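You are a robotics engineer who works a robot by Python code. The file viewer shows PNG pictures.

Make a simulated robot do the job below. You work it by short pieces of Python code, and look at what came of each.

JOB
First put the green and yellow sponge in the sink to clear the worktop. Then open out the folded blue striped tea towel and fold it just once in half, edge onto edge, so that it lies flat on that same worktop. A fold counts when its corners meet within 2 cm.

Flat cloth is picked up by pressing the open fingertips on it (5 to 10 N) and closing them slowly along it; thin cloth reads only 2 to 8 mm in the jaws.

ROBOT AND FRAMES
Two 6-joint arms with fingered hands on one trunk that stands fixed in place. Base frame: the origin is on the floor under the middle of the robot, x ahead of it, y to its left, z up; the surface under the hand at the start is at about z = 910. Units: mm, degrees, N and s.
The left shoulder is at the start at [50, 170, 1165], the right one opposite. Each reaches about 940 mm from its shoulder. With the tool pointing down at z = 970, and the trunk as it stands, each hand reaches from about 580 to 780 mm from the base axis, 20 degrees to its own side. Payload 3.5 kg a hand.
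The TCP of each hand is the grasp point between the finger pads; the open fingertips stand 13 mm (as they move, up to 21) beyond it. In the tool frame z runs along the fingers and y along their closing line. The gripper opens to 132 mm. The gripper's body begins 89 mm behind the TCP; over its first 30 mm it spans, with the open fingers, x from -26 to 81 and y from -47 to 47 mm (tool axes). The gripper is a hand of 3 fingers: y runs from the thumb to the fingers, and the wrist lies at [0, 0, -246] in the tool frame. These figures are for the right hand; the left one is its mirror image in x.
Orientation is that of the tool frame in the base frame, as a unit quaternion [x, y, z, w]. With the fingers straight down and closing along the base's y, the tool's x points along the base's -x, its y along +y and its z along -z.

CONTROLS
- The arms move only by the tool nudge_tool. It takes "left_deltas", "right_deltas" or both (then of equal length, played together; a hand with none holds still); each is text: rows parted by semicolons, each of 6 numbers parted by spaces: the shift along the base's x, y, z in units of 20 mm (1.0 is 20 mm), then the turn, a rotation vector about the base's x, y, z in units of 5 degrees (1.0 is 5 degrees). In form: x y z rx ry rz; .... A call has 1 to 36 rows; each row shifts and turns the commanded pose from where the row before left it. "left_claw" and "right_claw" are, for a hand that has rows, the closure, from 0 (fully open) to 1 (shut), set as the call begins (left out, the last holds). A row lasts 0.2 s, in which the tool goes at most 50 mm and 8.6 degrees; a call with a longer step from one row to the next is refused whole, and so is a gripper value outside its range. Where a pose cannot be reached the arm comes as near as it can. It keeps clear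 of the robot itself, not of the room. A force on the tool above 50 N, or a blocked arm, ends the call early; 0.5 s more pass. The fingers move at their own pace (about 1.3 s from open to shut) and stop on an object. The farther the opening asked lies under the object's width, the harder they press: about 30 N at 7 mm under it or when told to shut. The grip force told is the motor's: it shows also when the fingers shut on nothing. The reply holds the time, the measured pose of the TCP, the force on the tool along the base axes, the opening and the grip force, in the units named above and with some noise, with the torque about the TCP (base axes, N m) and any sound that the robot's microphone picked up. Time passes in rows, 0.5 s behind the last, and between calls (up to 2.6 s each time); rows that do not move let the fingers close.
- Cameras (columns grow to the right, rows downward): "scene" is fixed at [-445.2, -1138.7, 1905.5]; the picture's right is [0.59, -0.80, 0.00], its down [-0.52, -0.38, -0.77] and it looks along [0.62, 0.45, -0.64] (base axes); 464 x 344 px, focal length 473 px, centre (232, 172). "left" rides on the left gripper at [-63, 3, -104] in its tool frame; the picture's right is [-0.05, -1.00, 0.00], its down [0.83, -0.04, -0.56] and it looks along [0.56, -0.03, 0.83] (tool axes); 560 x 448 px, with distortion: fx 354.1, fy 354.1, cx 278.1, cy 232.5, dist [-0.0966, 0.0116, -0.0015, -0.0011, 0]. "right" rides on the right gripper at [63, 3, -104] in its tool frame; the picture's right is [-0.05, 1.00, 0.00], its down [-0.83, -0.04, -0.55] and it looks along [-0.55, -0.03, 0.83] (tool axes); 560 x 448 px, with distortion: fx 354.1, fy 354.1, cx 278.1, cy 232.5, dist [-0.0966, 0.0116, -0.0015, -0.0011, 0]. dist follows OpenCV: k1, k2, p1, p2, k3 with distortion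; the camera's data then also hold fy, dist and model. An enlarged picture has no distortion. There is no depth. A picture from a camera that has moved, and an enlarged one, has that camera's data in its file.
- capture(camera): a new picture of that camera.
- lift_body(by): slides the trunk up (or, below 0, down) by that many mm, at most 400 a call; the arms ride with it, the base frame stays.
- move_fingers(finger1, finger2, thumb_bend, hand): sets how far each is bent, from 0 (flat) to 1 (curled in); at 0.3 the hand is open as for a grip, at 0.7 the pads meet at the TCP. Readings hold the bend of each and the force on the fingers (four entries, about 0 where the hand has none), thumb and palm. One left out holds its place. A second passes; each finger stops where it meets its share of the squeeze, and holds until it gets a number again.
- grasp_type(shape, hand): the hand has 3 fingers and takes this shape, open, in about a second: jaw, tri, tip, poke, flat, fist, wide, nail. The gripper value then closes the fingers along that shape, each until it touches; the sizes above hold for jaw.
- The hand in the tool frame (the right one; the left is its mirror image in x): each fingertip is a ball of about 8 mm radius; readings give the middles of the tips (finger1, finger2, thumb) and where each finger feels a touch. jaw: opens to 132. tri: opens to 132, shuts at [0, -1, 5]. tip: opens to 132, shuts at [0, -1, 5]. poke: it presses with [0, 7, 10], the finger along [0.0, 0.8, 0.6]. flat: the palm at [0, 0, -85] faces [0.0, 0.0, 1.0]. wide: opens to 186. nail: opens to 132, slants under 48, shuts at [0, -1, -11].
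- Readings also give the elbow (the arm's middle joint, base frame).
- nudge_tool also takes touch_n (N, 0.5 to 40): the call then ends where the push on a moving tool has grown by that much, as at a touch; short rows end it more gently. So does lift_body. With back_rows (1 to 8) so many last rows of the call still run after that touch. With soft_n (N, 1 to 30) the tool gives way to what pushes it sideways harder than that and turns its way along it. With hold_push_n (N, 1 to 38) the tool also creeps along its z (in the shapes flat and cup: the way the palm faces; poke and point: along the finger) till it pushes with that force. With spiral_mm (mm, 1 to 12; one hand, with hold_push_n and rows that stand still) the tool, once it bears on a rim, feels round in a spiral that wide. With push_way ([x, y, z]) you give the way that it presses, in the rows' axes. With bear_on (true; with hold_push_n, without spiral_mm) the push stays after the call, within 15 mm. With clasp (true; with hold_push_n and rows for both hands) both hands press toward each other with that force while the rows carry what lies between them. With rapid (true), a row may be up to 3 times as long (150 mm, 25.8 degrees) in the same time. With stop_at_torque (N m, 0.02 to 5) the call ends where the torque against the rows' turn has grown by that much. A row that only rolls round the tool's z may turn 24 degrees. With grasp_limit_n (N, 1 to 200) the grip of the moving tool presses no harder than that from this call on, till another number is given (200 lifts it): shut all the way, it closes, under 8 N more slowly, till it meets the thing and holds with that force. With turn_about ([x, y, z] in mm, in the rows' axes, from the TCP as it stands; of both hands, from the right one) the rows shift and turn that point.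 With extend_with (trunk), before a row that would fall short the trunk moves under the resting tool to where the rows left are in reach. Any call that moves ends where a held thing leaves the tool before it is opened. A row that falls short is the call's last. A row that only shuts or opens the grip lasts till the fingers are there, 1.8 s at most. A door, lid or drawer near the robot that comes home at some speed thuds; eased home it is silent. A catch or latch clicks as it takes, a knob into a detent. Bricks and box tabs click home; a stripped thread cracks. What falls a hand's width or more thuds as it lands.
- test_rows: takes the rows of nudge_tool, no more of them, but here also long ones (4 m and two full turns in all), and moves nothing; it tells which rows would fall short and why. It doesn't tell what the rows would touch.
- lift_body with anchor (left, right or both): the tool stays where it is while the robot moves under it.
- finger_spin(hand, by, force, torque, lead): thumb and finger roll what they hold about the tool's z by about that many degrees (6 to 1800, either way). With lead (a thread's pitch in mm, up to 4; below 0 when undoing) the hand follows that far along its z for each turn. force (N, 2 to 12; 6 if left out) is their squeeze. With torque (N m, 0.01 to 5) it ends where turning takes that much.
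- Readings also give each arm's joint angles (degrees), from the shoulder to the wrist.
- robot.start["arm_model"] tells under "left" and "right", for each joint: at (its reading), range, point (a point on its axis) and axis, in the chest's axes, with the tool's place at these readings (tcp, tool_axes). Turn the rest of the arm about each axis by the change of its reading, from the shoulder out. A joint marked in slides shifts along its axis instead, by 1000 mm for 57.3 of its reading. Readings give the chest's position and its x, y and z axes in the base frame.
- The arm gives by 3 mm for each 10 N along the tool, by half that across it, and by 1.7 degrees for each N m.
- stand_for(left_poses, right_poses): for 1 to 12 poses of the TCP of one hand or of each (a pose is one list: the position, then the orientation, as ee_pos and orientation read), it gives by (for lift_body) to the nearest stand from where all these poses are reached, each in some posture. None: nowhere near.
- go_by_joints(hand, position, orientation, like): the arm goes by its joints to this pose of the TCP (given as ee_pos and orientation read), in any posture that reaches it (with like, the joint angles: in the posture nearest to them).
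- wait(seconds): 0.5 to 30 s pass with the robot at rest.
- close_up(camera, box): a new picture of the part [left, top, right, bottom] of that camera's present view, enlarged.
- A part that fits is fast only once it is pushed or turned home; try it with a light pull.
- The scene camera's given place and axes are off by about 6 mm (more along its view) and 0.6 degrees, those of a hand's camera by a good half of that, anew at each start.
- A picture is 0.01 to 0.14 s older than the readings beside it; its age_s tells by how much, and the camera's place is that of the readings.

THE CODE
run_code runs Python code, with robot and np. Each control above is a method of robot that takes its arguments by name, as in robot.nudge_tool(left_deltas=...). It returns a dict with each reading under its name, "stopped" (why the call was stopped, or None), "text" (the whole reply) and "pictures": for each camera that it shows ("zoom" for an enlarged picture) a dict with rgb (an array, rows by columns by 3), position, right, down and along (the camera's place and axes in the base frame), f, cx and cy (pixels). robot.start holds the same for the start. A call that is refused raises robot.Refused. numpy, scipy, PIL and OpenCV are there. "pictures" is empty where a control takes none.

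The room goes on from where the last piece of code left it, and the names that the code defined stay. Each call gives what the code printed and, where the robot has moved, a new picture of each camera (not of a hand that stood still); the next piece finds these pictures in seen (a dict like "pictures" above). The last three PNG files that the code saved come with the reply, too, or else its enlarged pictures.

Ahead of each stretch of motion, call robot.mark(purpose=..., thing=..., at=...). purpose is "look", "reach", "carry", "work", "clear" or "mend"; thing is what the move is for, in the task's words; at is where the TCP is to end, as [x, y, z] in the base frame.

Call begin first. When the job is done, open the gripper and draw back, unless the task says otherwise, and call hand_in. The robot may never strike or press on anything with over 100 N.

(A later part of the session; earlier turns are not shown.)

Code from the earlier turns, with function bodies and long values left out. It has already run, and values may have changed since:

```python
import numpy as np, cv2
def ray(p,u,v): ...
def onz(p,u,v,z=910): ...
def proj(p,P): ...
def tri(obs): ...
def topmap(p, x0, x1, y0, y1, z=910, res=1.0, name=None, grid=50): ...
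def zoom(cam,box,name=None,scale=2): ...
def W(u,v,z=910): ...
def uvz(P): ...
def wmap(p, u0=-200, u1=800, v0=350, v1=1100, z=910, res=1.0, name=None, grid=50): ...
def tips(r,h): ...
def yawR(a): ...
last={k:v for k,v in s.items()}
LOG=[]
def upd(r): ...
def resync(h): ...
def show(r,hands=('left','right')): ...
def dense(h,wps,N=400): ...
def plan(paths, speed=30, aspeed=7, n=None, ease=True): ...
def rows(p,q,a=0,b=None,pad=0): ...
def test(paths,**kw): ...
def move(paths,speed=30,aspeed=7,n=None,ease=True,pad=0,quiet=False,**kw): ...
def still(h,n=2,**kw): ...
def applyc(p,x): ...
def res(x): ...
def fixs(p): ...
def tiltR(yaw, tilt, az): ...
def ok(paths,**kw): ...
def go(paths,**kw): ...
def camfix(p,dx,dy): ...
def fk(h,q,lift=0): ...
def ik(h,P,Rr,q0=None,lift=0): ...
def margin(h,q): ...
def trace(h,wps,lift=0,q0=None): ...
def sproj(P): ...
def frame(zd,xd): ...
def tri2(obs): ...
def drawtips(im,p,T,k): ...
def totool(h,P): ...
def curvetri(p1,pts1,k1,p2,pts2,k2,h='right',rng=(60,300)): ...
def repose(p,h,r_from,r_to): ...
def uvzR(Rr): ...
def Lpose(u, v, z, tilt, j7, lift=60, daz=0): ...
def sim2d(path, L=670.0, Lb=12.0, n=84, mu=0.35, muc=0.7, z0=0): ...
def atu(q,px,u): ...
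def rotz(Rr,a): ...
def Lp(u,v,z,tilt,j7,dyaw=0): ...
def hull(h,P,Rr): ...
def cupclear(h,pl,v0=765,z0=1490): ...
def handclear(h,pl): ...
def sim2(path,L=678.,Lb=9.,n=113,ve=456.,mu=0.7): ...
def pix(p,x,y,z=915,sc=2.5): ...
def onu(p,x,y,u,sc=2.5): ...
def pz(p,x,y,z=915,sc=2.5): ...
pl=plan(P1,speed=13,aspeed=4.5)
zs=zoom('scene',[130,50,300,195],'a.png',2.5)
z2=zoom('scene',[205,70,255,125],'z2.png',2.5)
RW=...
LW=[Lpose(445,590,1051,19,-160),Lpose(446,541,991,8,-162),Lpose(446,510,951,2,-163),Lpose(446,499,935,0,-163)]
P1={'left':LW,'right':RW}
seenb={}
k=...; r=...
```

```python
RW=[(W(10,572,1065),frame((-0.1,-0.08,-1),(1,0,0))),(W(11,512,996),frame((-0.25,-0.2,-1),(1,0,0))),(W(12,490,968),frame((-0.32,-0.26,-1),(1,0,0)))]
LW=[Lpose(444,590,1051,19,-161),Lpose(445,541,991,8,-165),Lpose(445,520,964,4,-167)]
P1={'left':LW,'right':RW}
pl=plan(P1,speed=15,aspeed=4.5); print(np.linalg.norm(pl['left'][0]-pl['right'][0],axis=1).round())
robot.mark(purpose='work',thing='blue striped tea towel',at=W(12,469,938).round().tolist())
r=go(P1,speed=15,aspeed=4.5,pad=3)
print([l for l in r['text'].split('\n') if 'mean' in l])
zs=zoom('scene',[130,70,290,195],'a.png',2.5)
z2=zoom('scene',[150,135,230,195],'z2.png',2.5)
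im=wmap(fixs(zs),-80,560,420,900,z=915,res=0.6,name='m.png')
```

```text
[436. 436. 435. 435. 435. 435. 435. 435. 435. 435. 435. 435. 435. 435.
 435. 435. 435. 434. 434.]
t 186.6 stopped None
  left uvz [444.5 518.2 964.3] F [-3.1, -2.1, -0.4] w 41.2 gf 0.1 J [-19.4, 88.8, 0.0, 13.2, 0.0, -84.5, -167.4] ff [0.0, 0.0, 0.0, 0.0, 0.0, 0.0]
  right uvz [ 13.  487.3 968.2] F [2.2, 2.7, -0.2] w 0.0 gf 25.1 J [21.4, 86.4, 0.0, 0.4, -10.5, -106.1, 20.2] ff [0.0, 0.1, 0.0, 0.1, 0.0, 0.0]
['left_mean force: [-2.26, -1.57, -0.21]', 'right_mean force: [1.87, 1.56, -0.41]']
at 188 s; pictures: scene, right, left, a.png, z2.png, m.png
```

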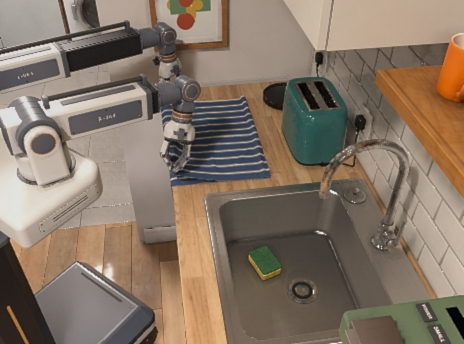

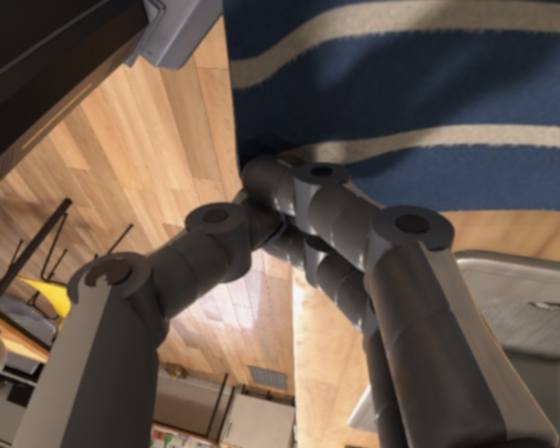

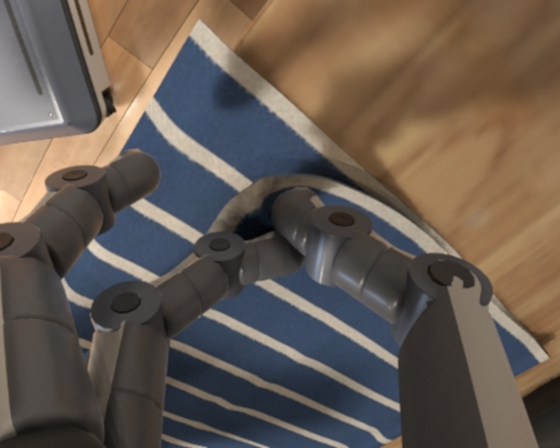

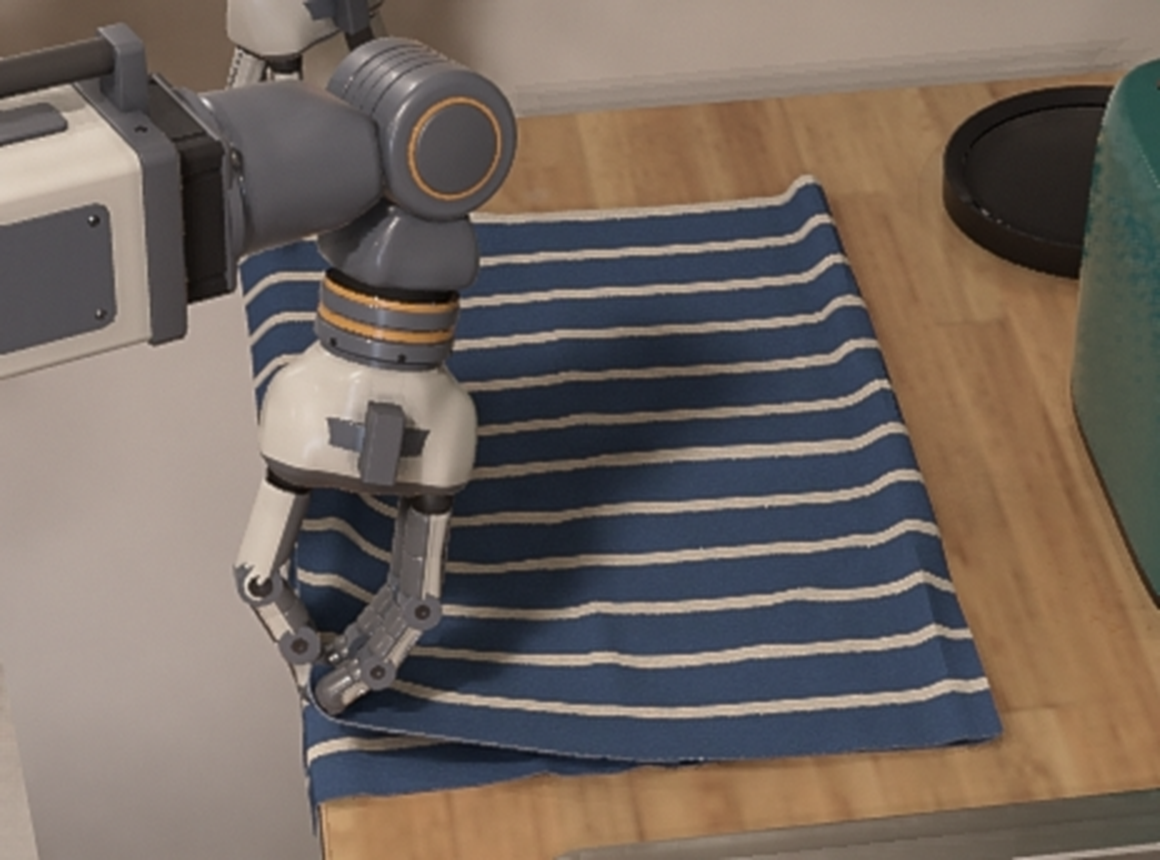

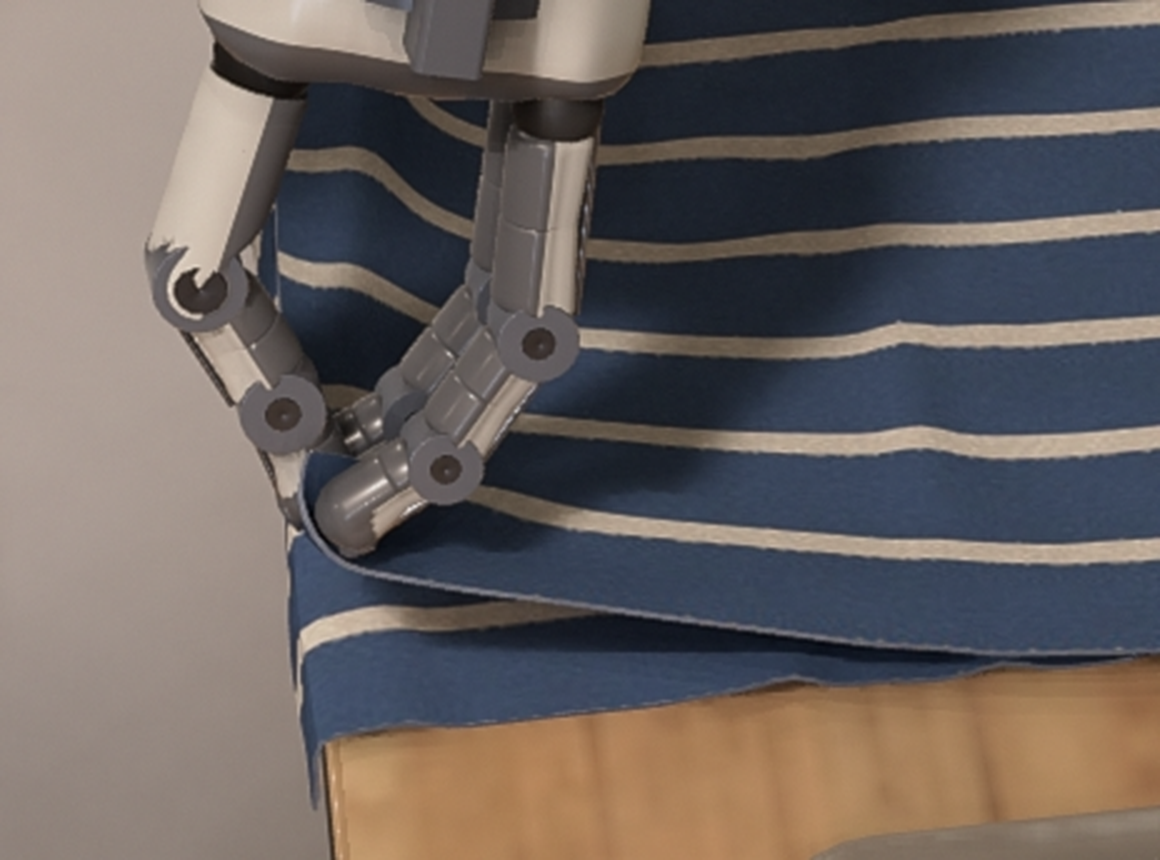

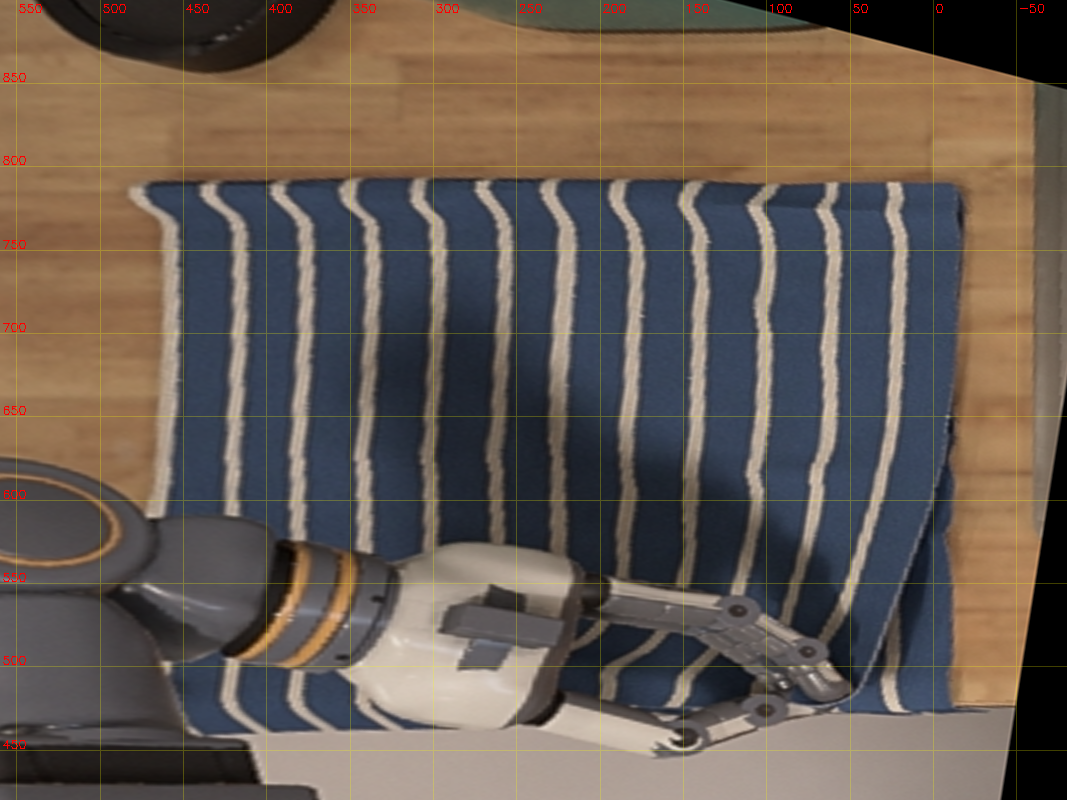

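```python
f2=fixs(z2)
pts=[(1130,655),(950,648),(800,633),(650,614),(500,592),(400,578),(350,565),(315,535),(302,500),(306,455)]
for uu in (-11,-5):
    E=np.array([onu(f2,x,y,u) for (x,y),u in zip(pts,np.linspace(-12,uu,len(pts)))]); Ln=np.linalg.norm(np.diff(E,axis=0),axis=1).sum()
    print(E.round(1)[[0,2,4,6,7,8,9]],Ln,'flat corner v',E[0,1]-Ln)
print('bottom corner',onu(f2,315,812,-10).round(1),'edge',pz(f2,330,738).round(1))
print('right tips',[uvz(t).round(1) for t in tips(last,'right')]); print('left tips',[uvz(t).round(1) for t in tips(last,'left')])
L=seen['left']
print('left bottom corner',[uvz(onz(L,199,18,z)).round(1) for z in (900,905)],'edge',uvz(onz(L,234,50,914)).round(1),'fold',uvz(onz(L,548,358,925)).round(1))
zl=zoom('left',[130,130,380,330],'zl.png',2)
zl0=zoom('left',[0,0,560,448],'zl0.png',2)
```

```text
[[-12.  652.7 915.2]
 [-11.8 580.8 931.3]
 [-11.6 517.5 951.4]
 [-11.3 486.6 962.9]
 [-11.2 480.  972. ]
 [-11.1 478.1 981.8]
 [-11.  479.9 993.7]] 206.4883169513922 flat corner v 446.1875931971957
[[-12.  652.7 915.2]
 [-10.4 580.9 930.1]
 [ -8.9 517.5 949.1]
 [ -7.3 486.6 959.5]
 [ -6.6 479.9 968.1]
 [ -5.8 478.  977.4]
 [ -5.  479.9 988.8]] 204.3032959836901 flat corner v 448.37261416489787
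bottom corner [-10.  473.4 892.6] edge [-11.6 478.4 915. ]
right tips [array([ 23.6, 483.9, 961.2]), array([-7.000e-01,  4.873e+02,  9.664e+02]), array([ 12.2, 480.8, 966.1])]
left tips [array([423.5, 472.7, 954.8]), array([435.8, 525.4, 968.7]), array([448.8, 523.5, 961.9])]
left bottom corner [array([468.4, 460.9, 900. ]), array([469. , 461.2, 905. ])] edge [469.5 478.8 914. ] fold [461.9 794.7 925. ]
at 188 s; pictures: zl.png, zl0.png
```

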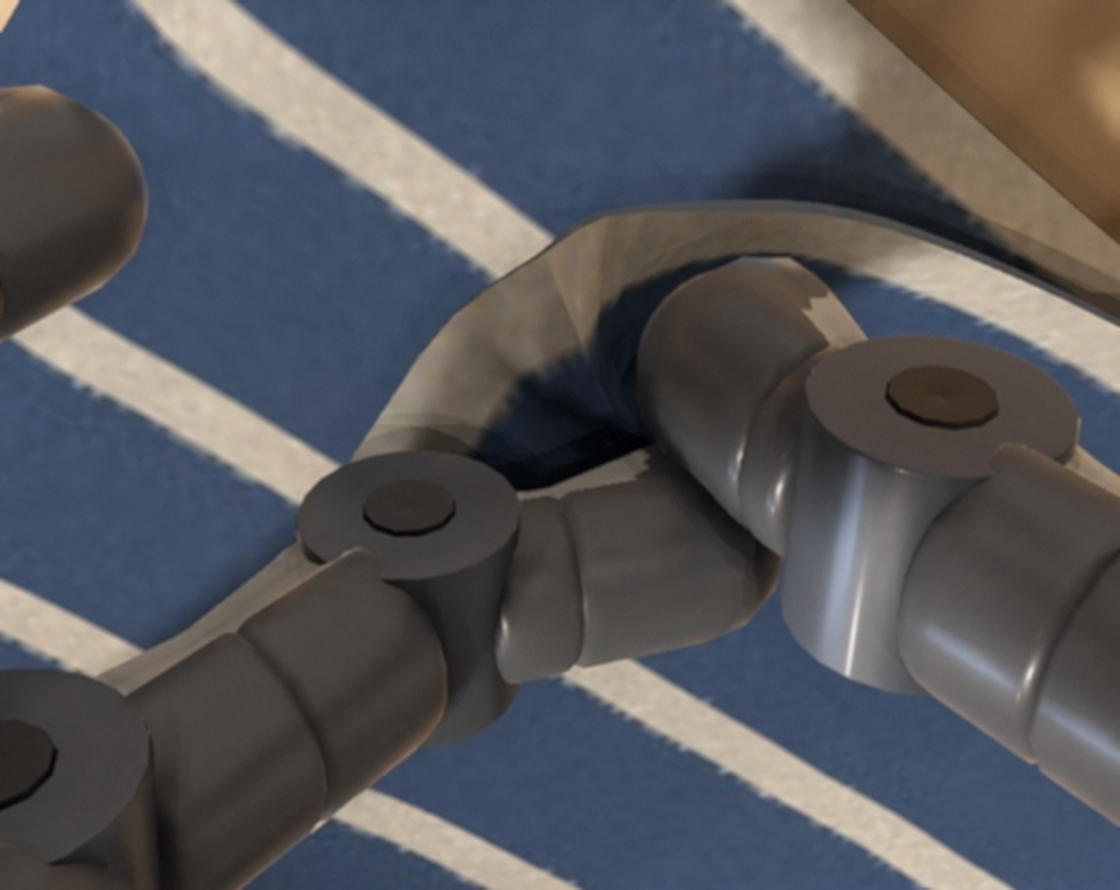

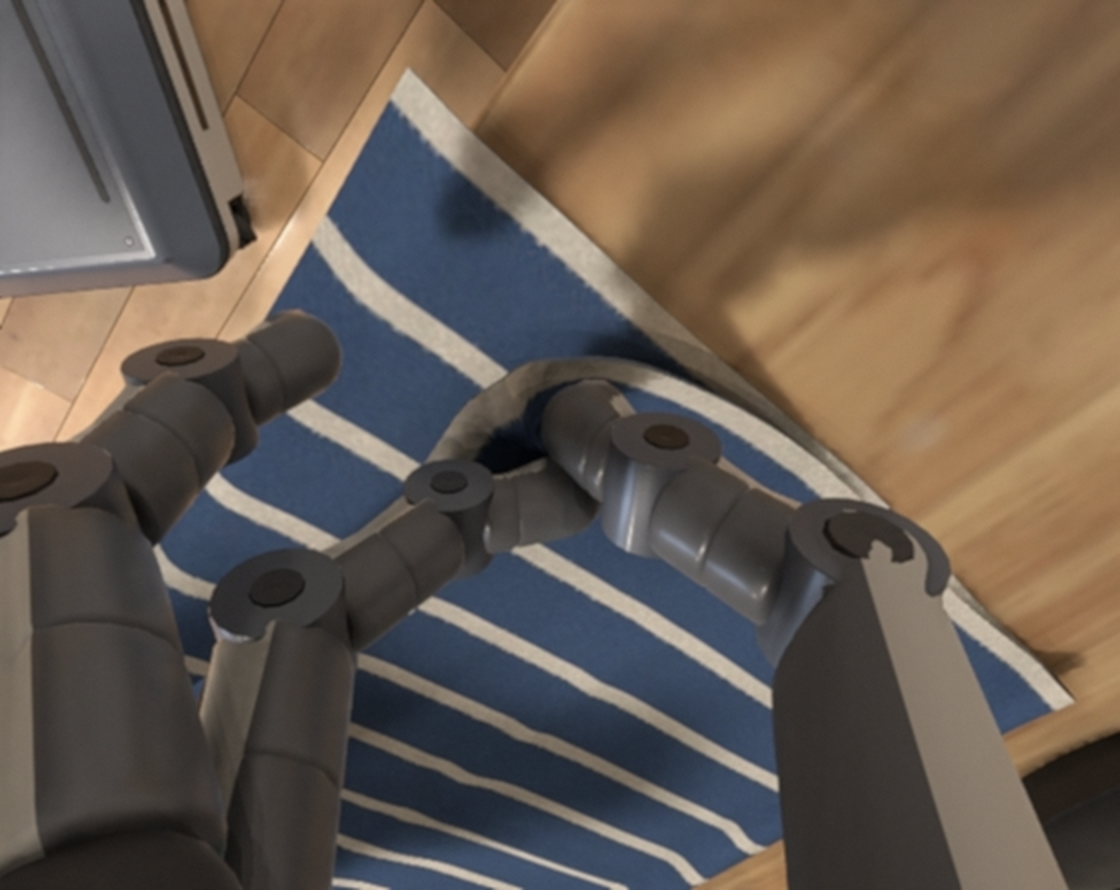

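```python
RW=[(W(12.5,485,938),frame((-0.32,-0.26,-1),(1,0,0)))]
LW=[Lpose(444,510,934,0,-168)]
P1={'left':LW,'right':RW}
robot.mark(purpose='work',thing='blue striped tea towel',at=W(12.5,485,938).round().tolist())
r=go(P1,speed=7,aspeed=3,pad=2)
print([l for l in r['text'].split('\n') if 'mean' in l])
print('right tips',[uvz(t).round(1) for t in tips(last,'right')]); print('left tips',[uvz(t).round(1) for t in tips(last,'left')])
zs=zoom('scene',[130,70,290,195],'a.png',2.5)
z2=zoom('scene',[150,135,230,195],'z2.png',2.5)
zl0=zoom('left',[0,0,560,448],'zl0.png',2)
```

```text
t 189.8 stopped None
  left uvz [444.2 509.3 935.9] F [-1.7, -2.2, -0.1] w 41.3 gf 0.1 J [-19.1, 86.4, 0.0, 13.7, 0.0, -86.0, -168.3] ff [0.1, 0.0, 0.0, 0.0, 0.0, 0.0]
  right uvz [ 13.8 483.  939.1] F [1.9, 1.0, 0.3] w 0.0 gf 25.2 J [21.1, 82.4, 0.0, 0.3, -10.1, -102.2, 21.3] ff [0.0, 0.0, 0.0, 0.0, 0.0, 0.1]
['left_mean force: [-1.99, -1.35, -0.16]', 'right_mean force: [1.69, 1.34, -0.06]']
right tips [array([ 24.4, 479.5, 932.1]), array([1.000e-01, 4.830e+02, 9.373e+02]), array([ 12.9, 476.5, 937. ])]
left tips [array([423.7, 463.1, 929.8]), array([435.5, 516.6, 940.1]), array([448.4, 514.5, 933. ])]
at 190 s; pictures: scene, right, left, a.png, z2.png, zl0.png
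```

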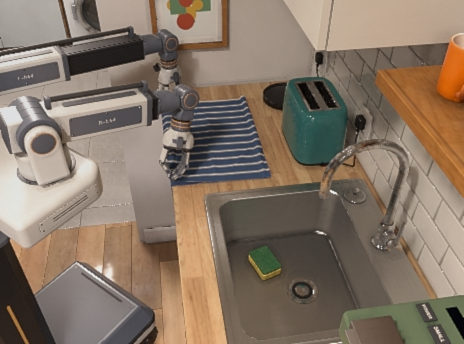

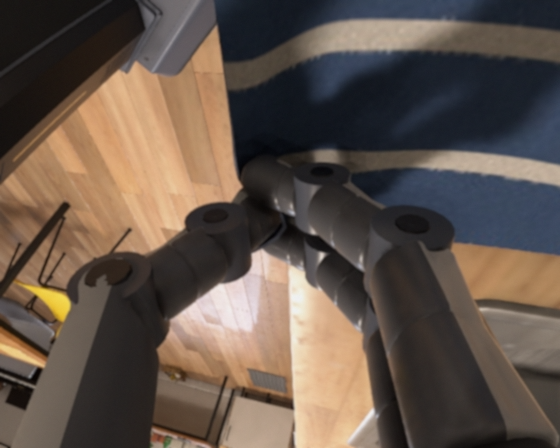

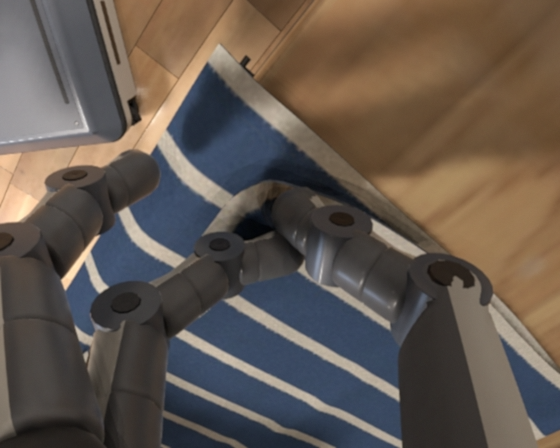

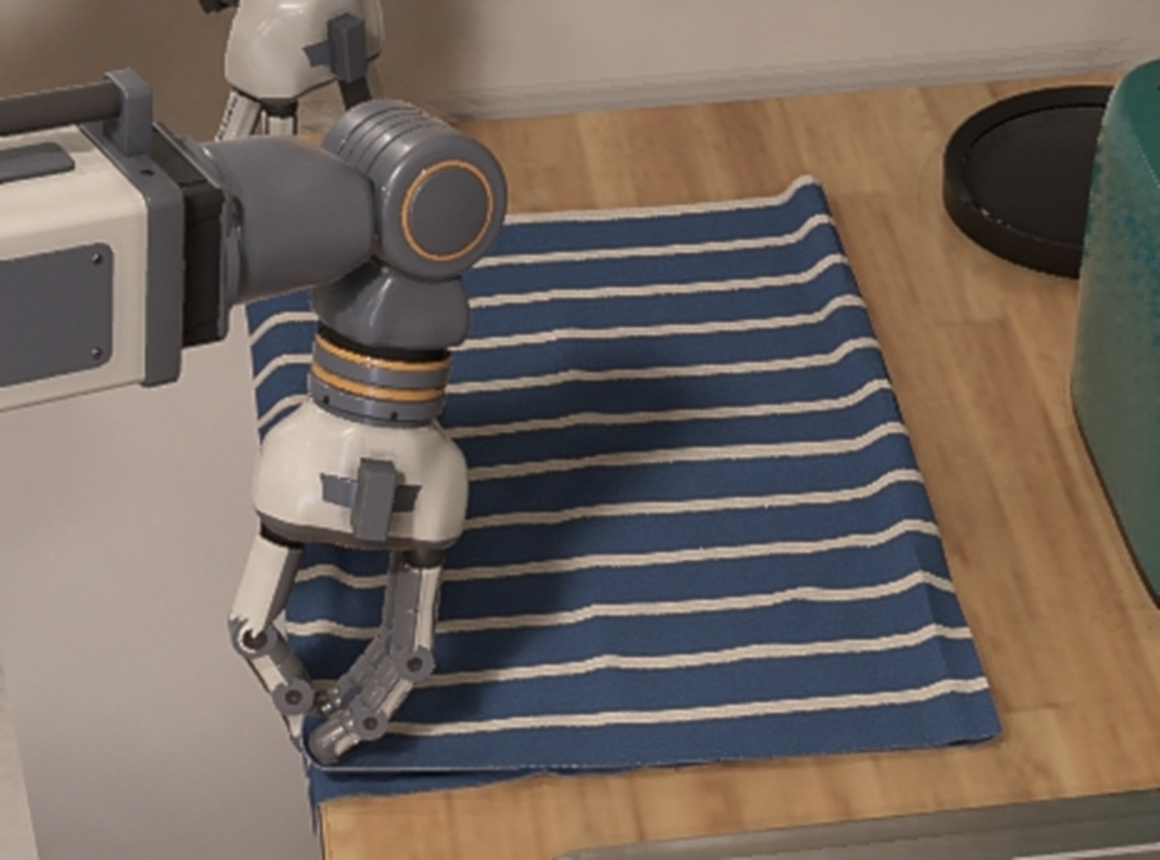

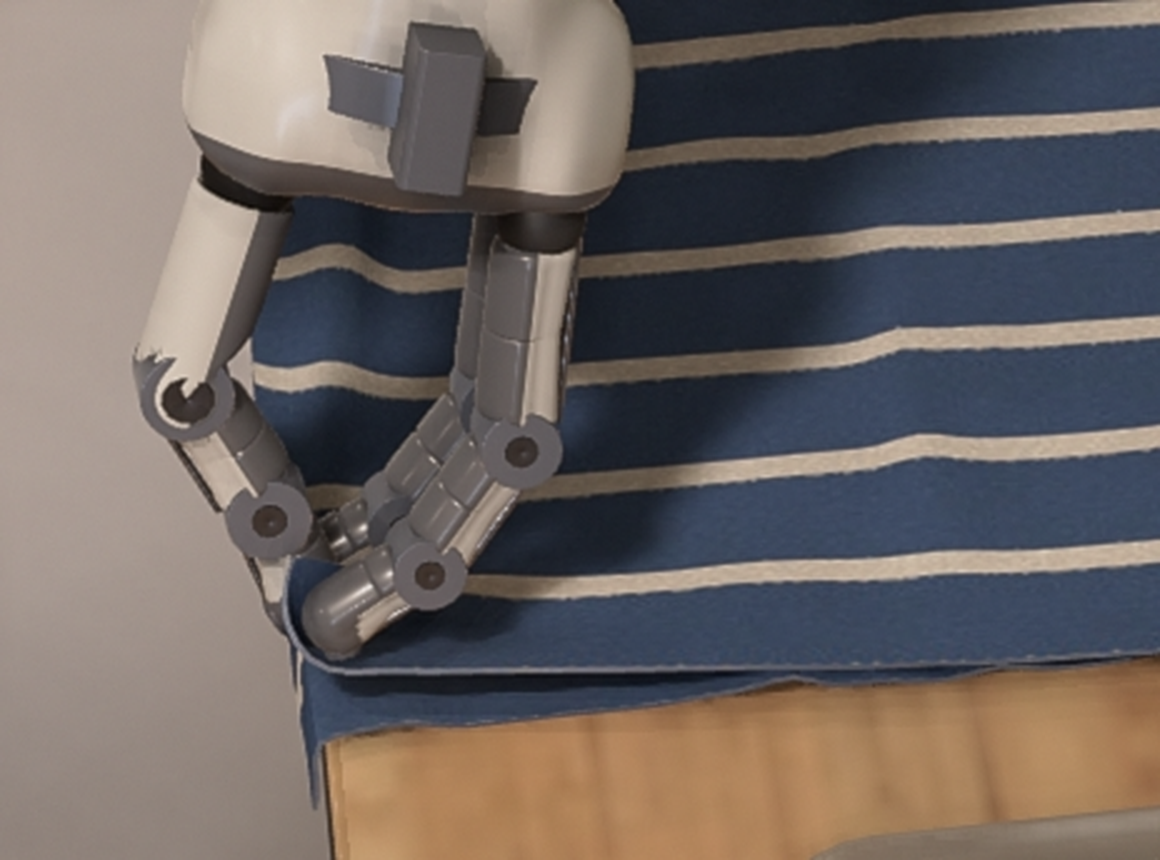

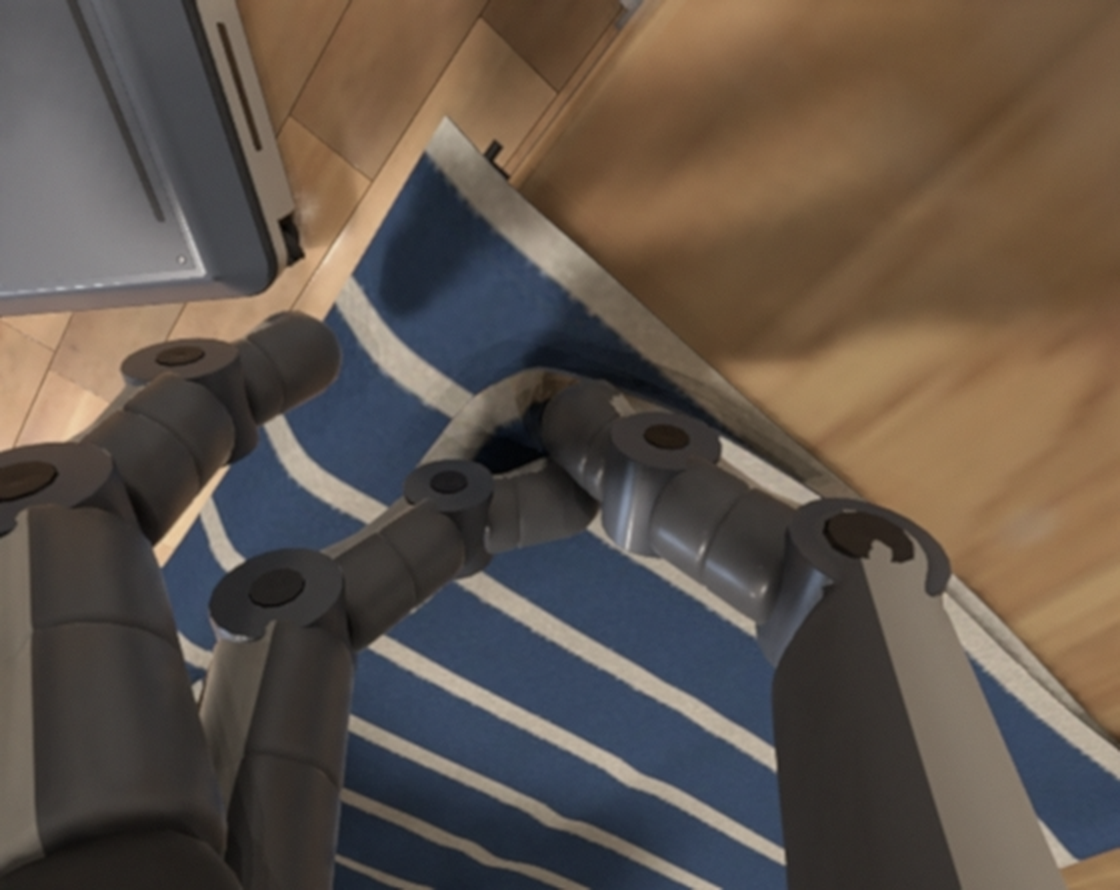

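```python
robot.mark(purpose='clear',thing='blue striped tea towel',at=W(20,480,985).round().tolist())
r=robot.move_fingers(thumb_bend=0.52,hand='right'); upd(r); LOG.append(r)
r=robot.move_fingers(thumb_bend=0.55,hand='left'); upd(r); LOG.append(r); show(r)
print('right tips',[uvz(t).round(1) for t in tips(last,'right')]); print('left tips',[uvz(t).round(1) for t in tips(last,'left')])
z2=zoom('scene',[150,135,230,195],'z2.png',2.5)
zl0=zoom('left',[60,20,460,340],'zl0.png',2)
```

```text
t 192.7 stopped None
  left uvz [444.  509.2 935.6] F [-0.4, -0.7, -0.4] w 68.1 gf 0.0 J [-19.1, 86.4, 0.0, 13.7, 0.0, -86.0, -168.2] ff [0.0, 0.0, 0.0, 0.0, 0.0, 0.0]
  right uvz [ 12.9 483.4 938.3] F [-0.3, -0.4, 0.7] w 9.5 gf 0.0 J [21.1, 82.3, 0.0, 0.3, -10.2, -102.2, 21.2] ff [0.0, 0.0, 0.0, 0.0, 0.0, 0.0]
right tips [array([ 25.9, 465.8, 945.4]), array([  3.2, 466.2, 951.7]), array([ 11.3, 445.6, 945.3])]
left tips [array([423.2, 463.1, 929.6]), array([438.3, 521.6, 944.5]), array([463.9, 535.4, 931.8])]
at 193 s; pictures: scene, right, left, z2.png, zl0.png
```

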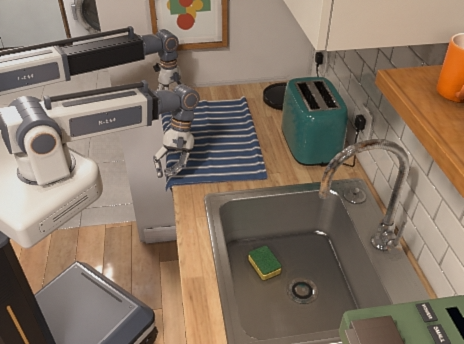

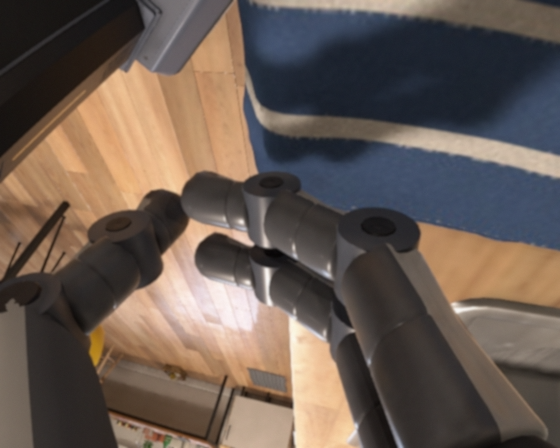

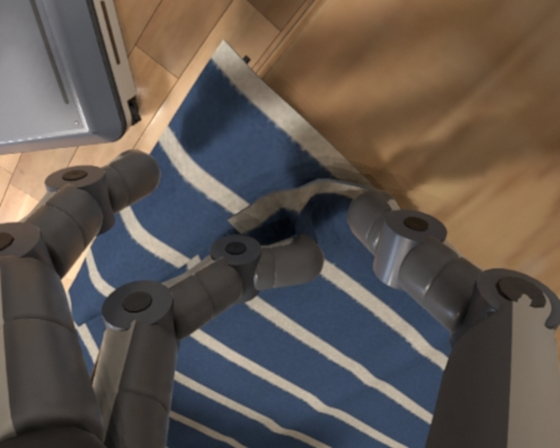

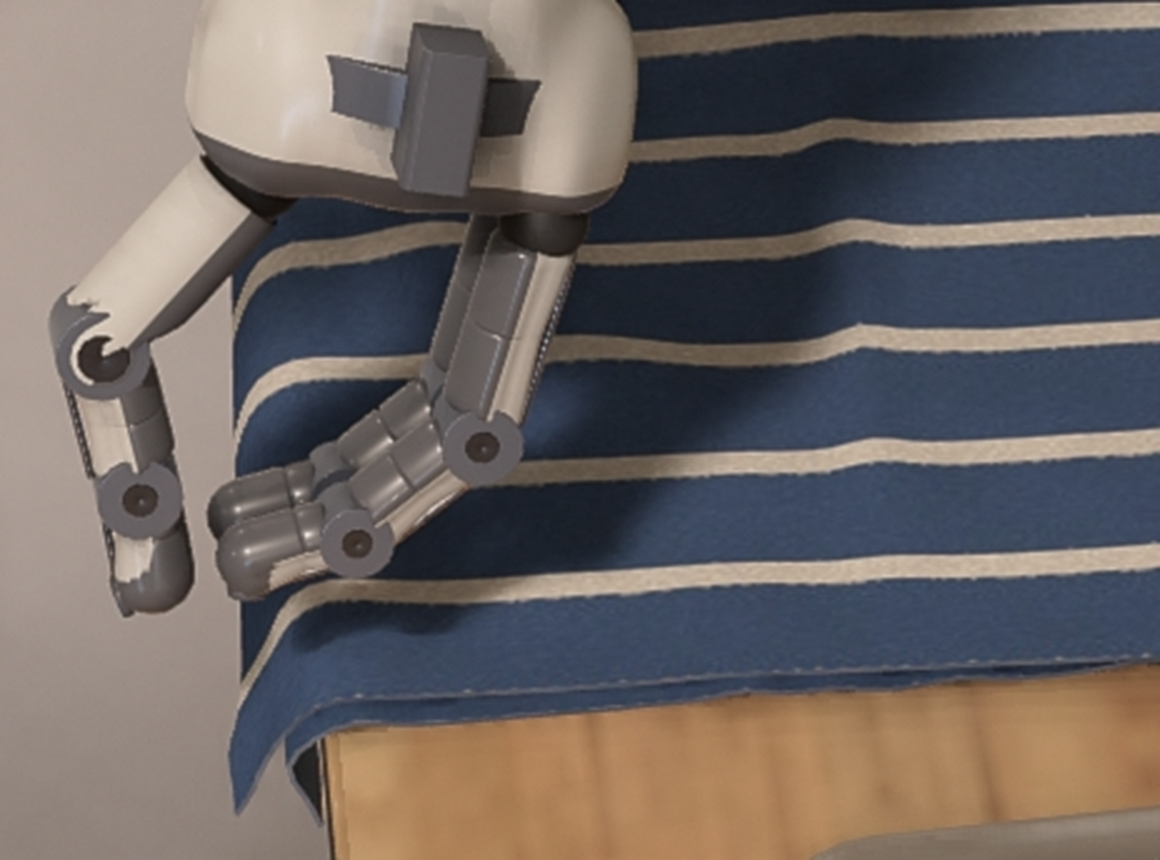

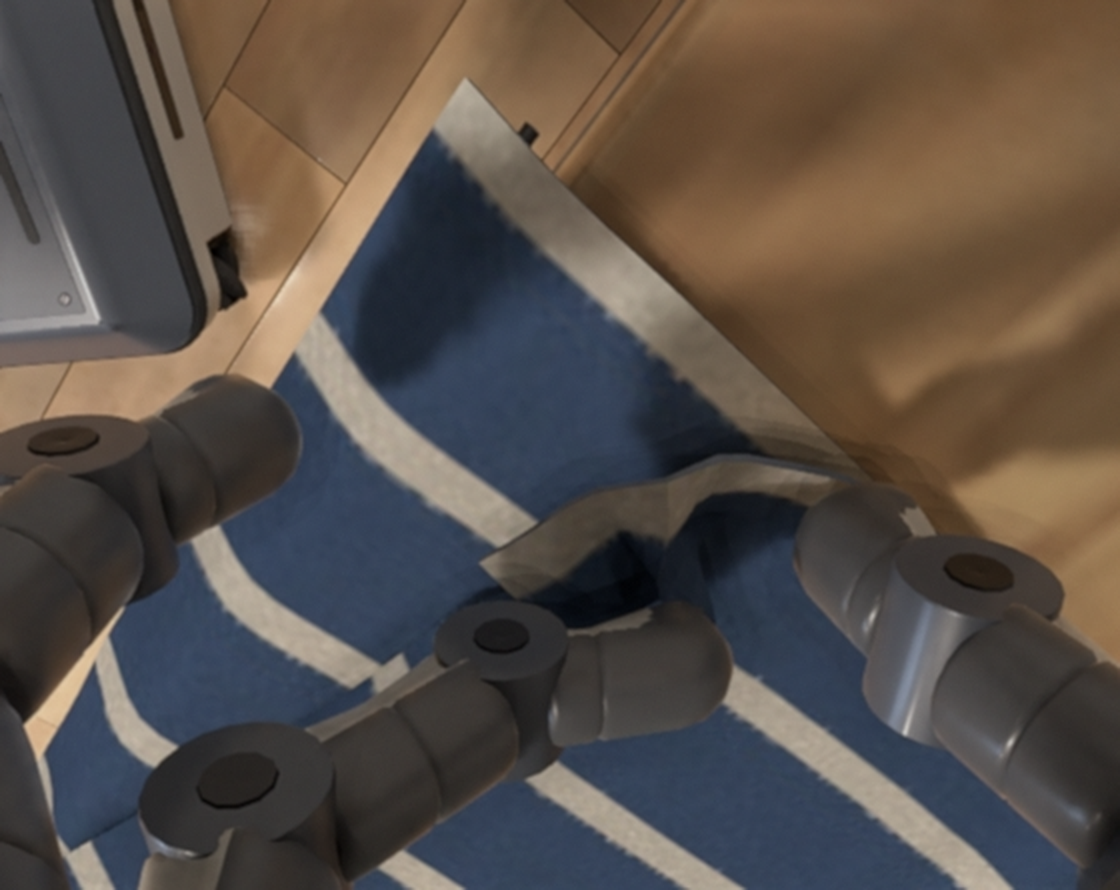

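```python
RW=[(W(14,487,965),frame((-0.32,-0.26,-1),(1,0,0))),(W(25,540,1010),frame((-0.15,-0.12,-1),(1,-0.25,0)))]
LW=[Lpose(444,510,965,0,-168),Lpose(440,520,1010,2,-160)]
P1={'left':LW,'right':RW}
robot.mark(purpose='clear',thing='blue striped tea towel',at=W(25,540,1010).round().tolist())
r=go(P1,speed=14,aspeed=4)
zs=zoom('scene',[130,70,290,195],'a.png',2.5)
im=wmap(fixs(zs),-80,560,420,900,z=917,res=0.6,name='m.png')
zl0=zoom('left',[0,0,560,448],'zl0.png',2)
```

```text
right hand would fall short: row 5 (row 5: joint 3 at its end (1 is at the shoulder); short by 10.0 mm and 3.0 degrees; another posture of the arm reaches the last pose; with extend_with the robot looks for a place from which the rows are in reach)
left fingertips at the last pose, as now bent (base frame): [[629.0, -44.0, 1004.0], [684.0, -68.0, 1019.0], [711.0, -56.0, 1008.0]]
right fingertips at the last pose, as now bent (base frame): [[390.0, -342.0, 1018.0], [377.0, -362.0, 1021.0], [366.0, -343.0, 1013.0]]
Traceback (most recent call last):
  File "code109", line 5, in <module>
    r=go(P1,speed=14,aspeed=4)
  File "code24", line 11, in go
    if not ok(paths,**kw): raise RuntimeError('not in reach')
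                           ^^^^^^^^^^^^^^^^^^^^^^^^^^^^^^^^^^
RuntimeError: not in reach
at 193 s; pictures: scene
```

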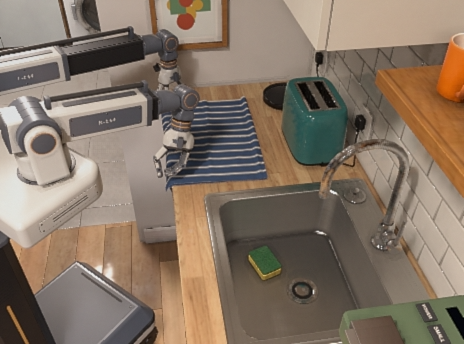

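```python
RW=[(W(16,492,965),frame((-0.32,-0.26,-1),(1,0,0))),(W(60,640,1000),frame((0,0,-1),(1,-0.8,0)))]
LW=[Lpose(444,510,965,0,-168),Lpose(440,520,1010,2,-160)]
trace('right',RW+[(W(95,730,930),frame((0,0,-1),(0,-1,0))),(W(95,785,930),frame((0,0,-1),(0,-1,0)))],60)
P1={'left':LW,'right':RW}
robot.mark(purpose='clear',thing='blue striped tea towel',at=W(60,640,1000).round().tolist())
r=go(P1,speed=18,aspeed=6)
zs=zoom('scene',[130,70,290,195],'a.png',2.5)
im=wmap(fixs(zs),-80,560,420,900,z=917,res=0.6,name='m.png')
zl0=zoom('left',[0,0,560,448],'zl0.png',2)
```

```text
right [ 16. 492. 965.] tz [-0.3  -0.24 -0.92] q [  21.   86.    1.  -10. -106.   20.] margin 3.8
right [  60.  640. 1000.] tz [ 0.  0. -1.] q [ 28.  92.   5.   0. -92. -22.] margin 22.6
right [ 95. 730. 930.] tz [ 0.  0. -1.] q [ 28.  85.  11.   0. -85. -73.] margin 27.3
right [ 95. 785. 930.] tz [ 0.  0. -1.] q [ 29.  86.  14.   0. -86. -74.] margin 12.3
t 195.8 stopped None
  left uvz [ 439.4  519.  1010.5] F [-0.1, -1.2, -0.9] w 68.5 gf 0.0 J [-19.8, 92.9, 0.0, 13.6, -0.2, -90.4, -160.1] ff [0.0, 0.0, 0.0, 0.1, 0.0, 0.1]
  right uvz [ 60.5 638.8 998.6] F [-0.1, -0.6, -0.2] w 9.5 gf 0.1 J [28.2, 92.7, 0.0, 4.9, 0.1, -92.8, -21.9] ff [0.0, 0.0, 0.0, 0.0, 0.0, 0.0]
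at 196 s; pictures: scene, right, left, a.png, m.png, zl0.png
```

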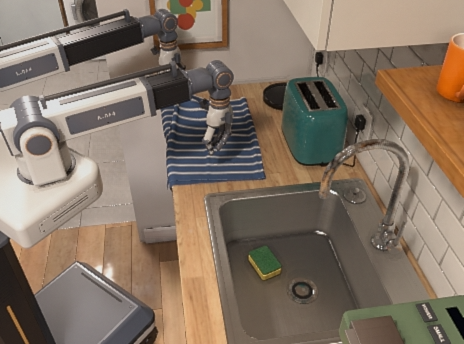

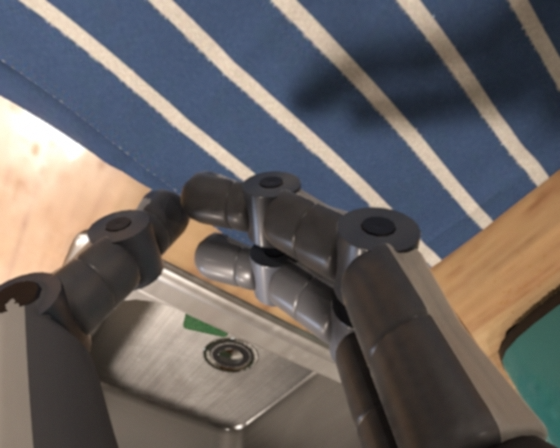

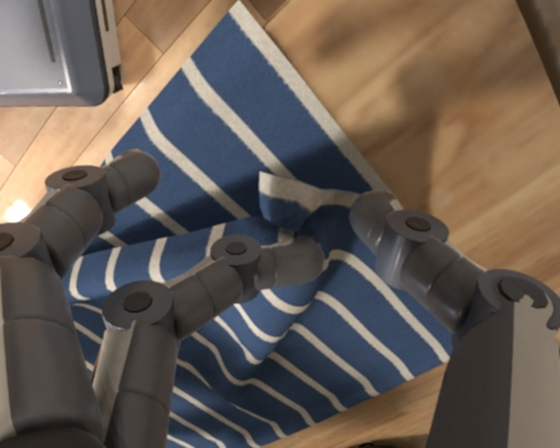

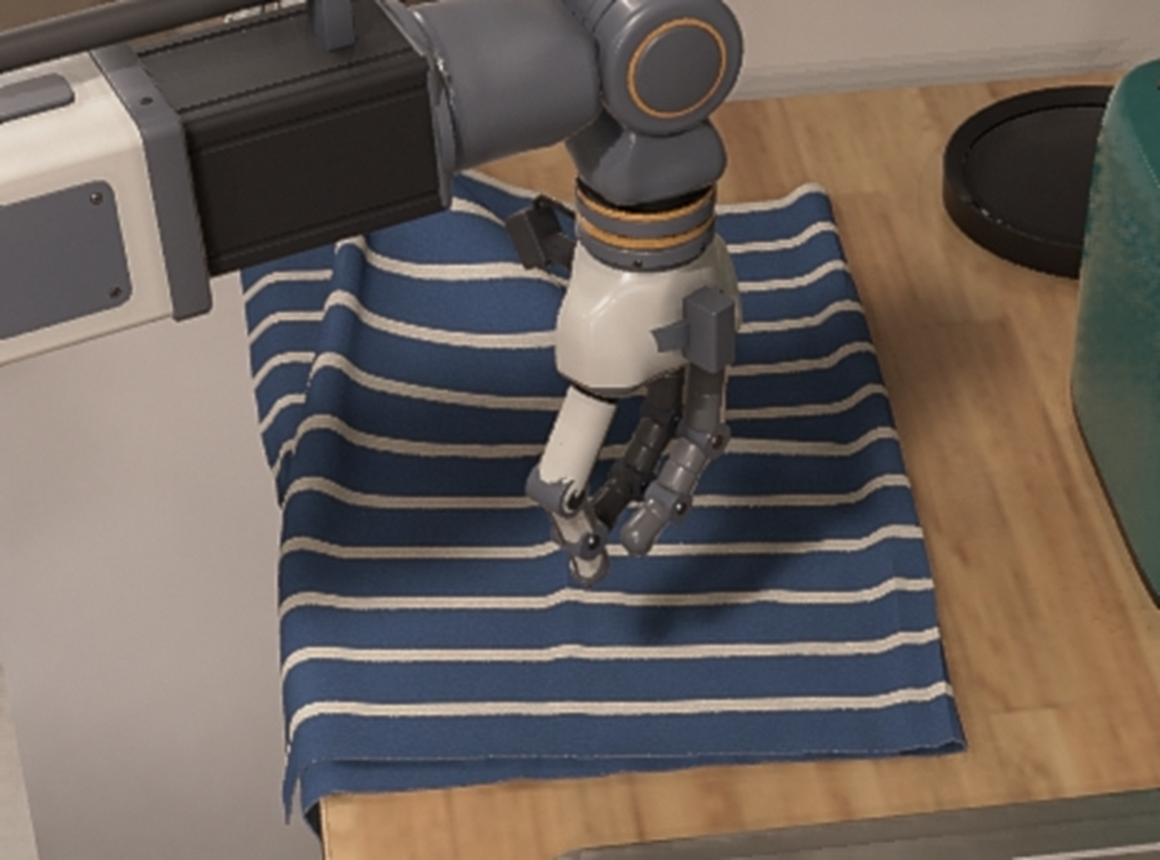

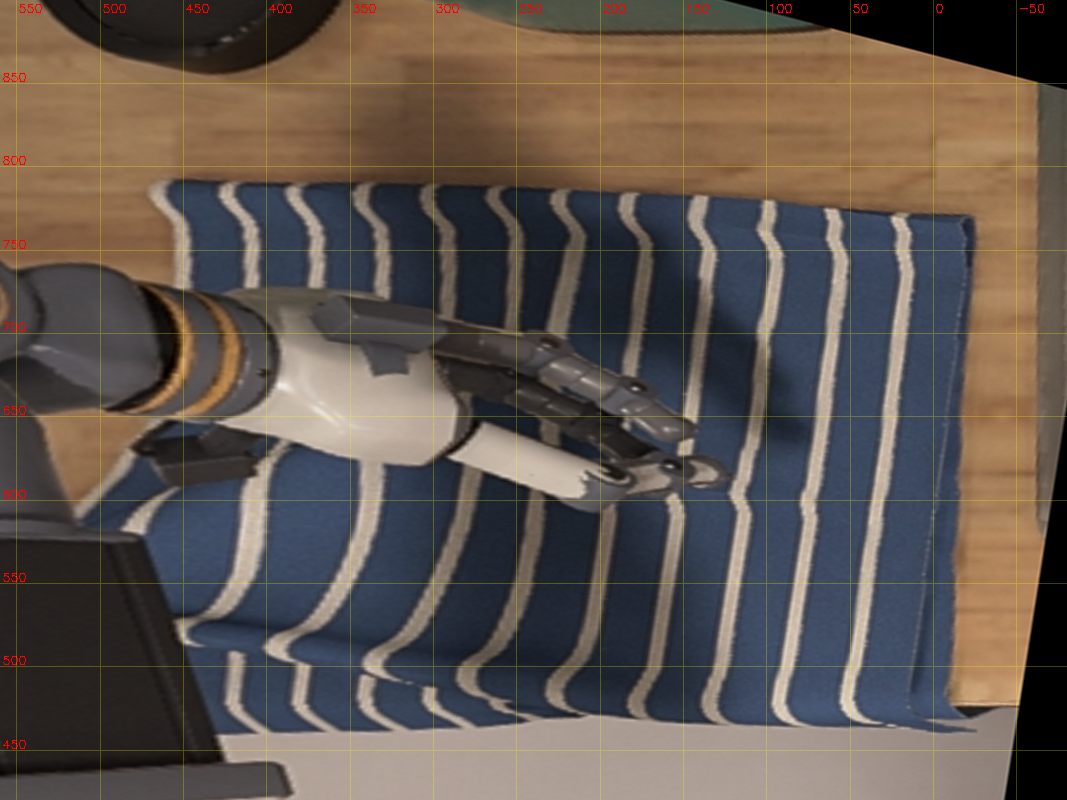

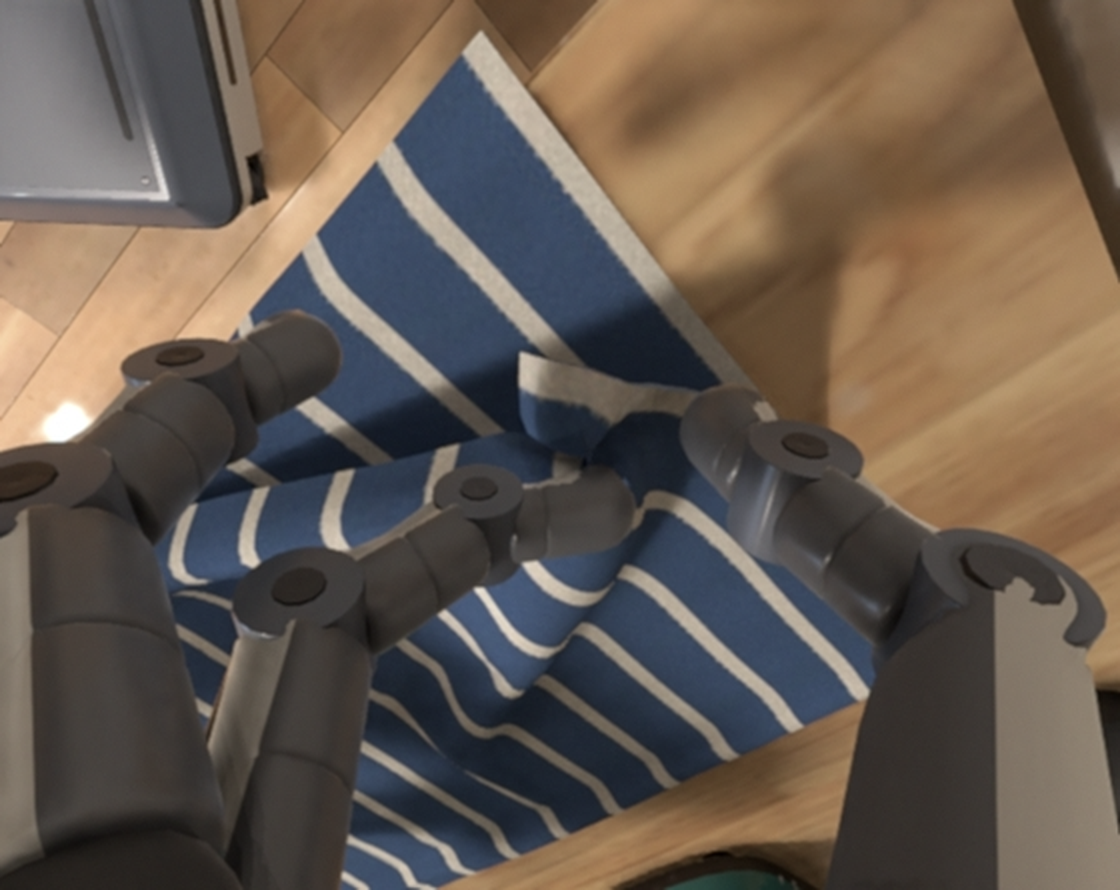

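```python
zl=zoom('left',[200,140,400,300],'zl.png',2)
z2=zoom('scene',[150,150,230,200],'z2.png',2.5)
z3=zoom('scene',[140,40,230,130],'z3.png',2.5)
print(last['left_bend'],last['left_fingertips'],[ (k,v) for k,v in last.items() if k.startswith('left') and ('touch' in k or 'feel' in k)])
print(LOG[-1]['text'])
```

```text
[0.45, 0.8, 0.55] [[-11.8, 49.2, 5.8], [12.1, -7.7, -7.5], [0.0, -33.7, 4.1]] []
t: 195.8
left_ee_pos: [677.7, -56.3, 1010.5]
left_orientation: [0.708, -0.706, 0.019, -0.009]
left_contact_force: [-0.1, -1.2, -0.9]
left_torque: [-0.03, -0.01, -0.01]
left_grip_width: 68.5
left_grip_force: 0.0
left_shape: fingers
left_bend: [0.45, 0.8, 0.55]
left_finger forces: [0.0, 0.0, 0.0, 0.1, 0.0, 0.1]
left_fingertips: [[-11.8, 49.2, 5.8], [12.1, -7.7, -7.5], [0.0, -33.7, 4.1]]
left_joint angles: [-19.8, 92.9, 0.0, 13.6, -0.2, -90.4, -160.1]
left_elbow: [574.5, -16.9, 1253.2]
right_ee_pos: [494.5, -408.9, 998.6]
right_orientation: [0.745, 0.667, -0.001, -0.002]
right_contact_force: [-0.1, -0.6, -0.2]
right_torque: [-0.01, 0.0, -0.01]
right_grip_width: 9.5
right_grip_force: 0.1
right_shape: fingers
right_bend: [0.83, 0.83, 0.52]
right_finger forces: [0.0, 0.0, 0.0, 0.0, 0.0, 0.0]
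right_fingertips: [[11.7, -18.8, -6.2], [-11.8, -20.1, -5.4], [0.2, -39.3, 3.9]]
right_joint angles: [28.2, 92.7, 0.0, 4.9, 0.1, -92.8, -21.9]
right_elbow: [403.8, -361.6, 1243.8]
left joints allow a turn about the tool's z of: [10.0, -330.0]
right joints allow a turn about the tool's z of: [190.0, -150.0]
trunk travel left (down, up): [-710.0, 0.0]
chest position: [-0.4, -0.6, 1224.4]
chest axes: [[1.0, 0.0, -0.0009], [0.0, 1.0, 0.0005], [0.0009, -0.0005, 1.0]]
at 196 s; pictures: zl.png, z2.png, z3.png
```

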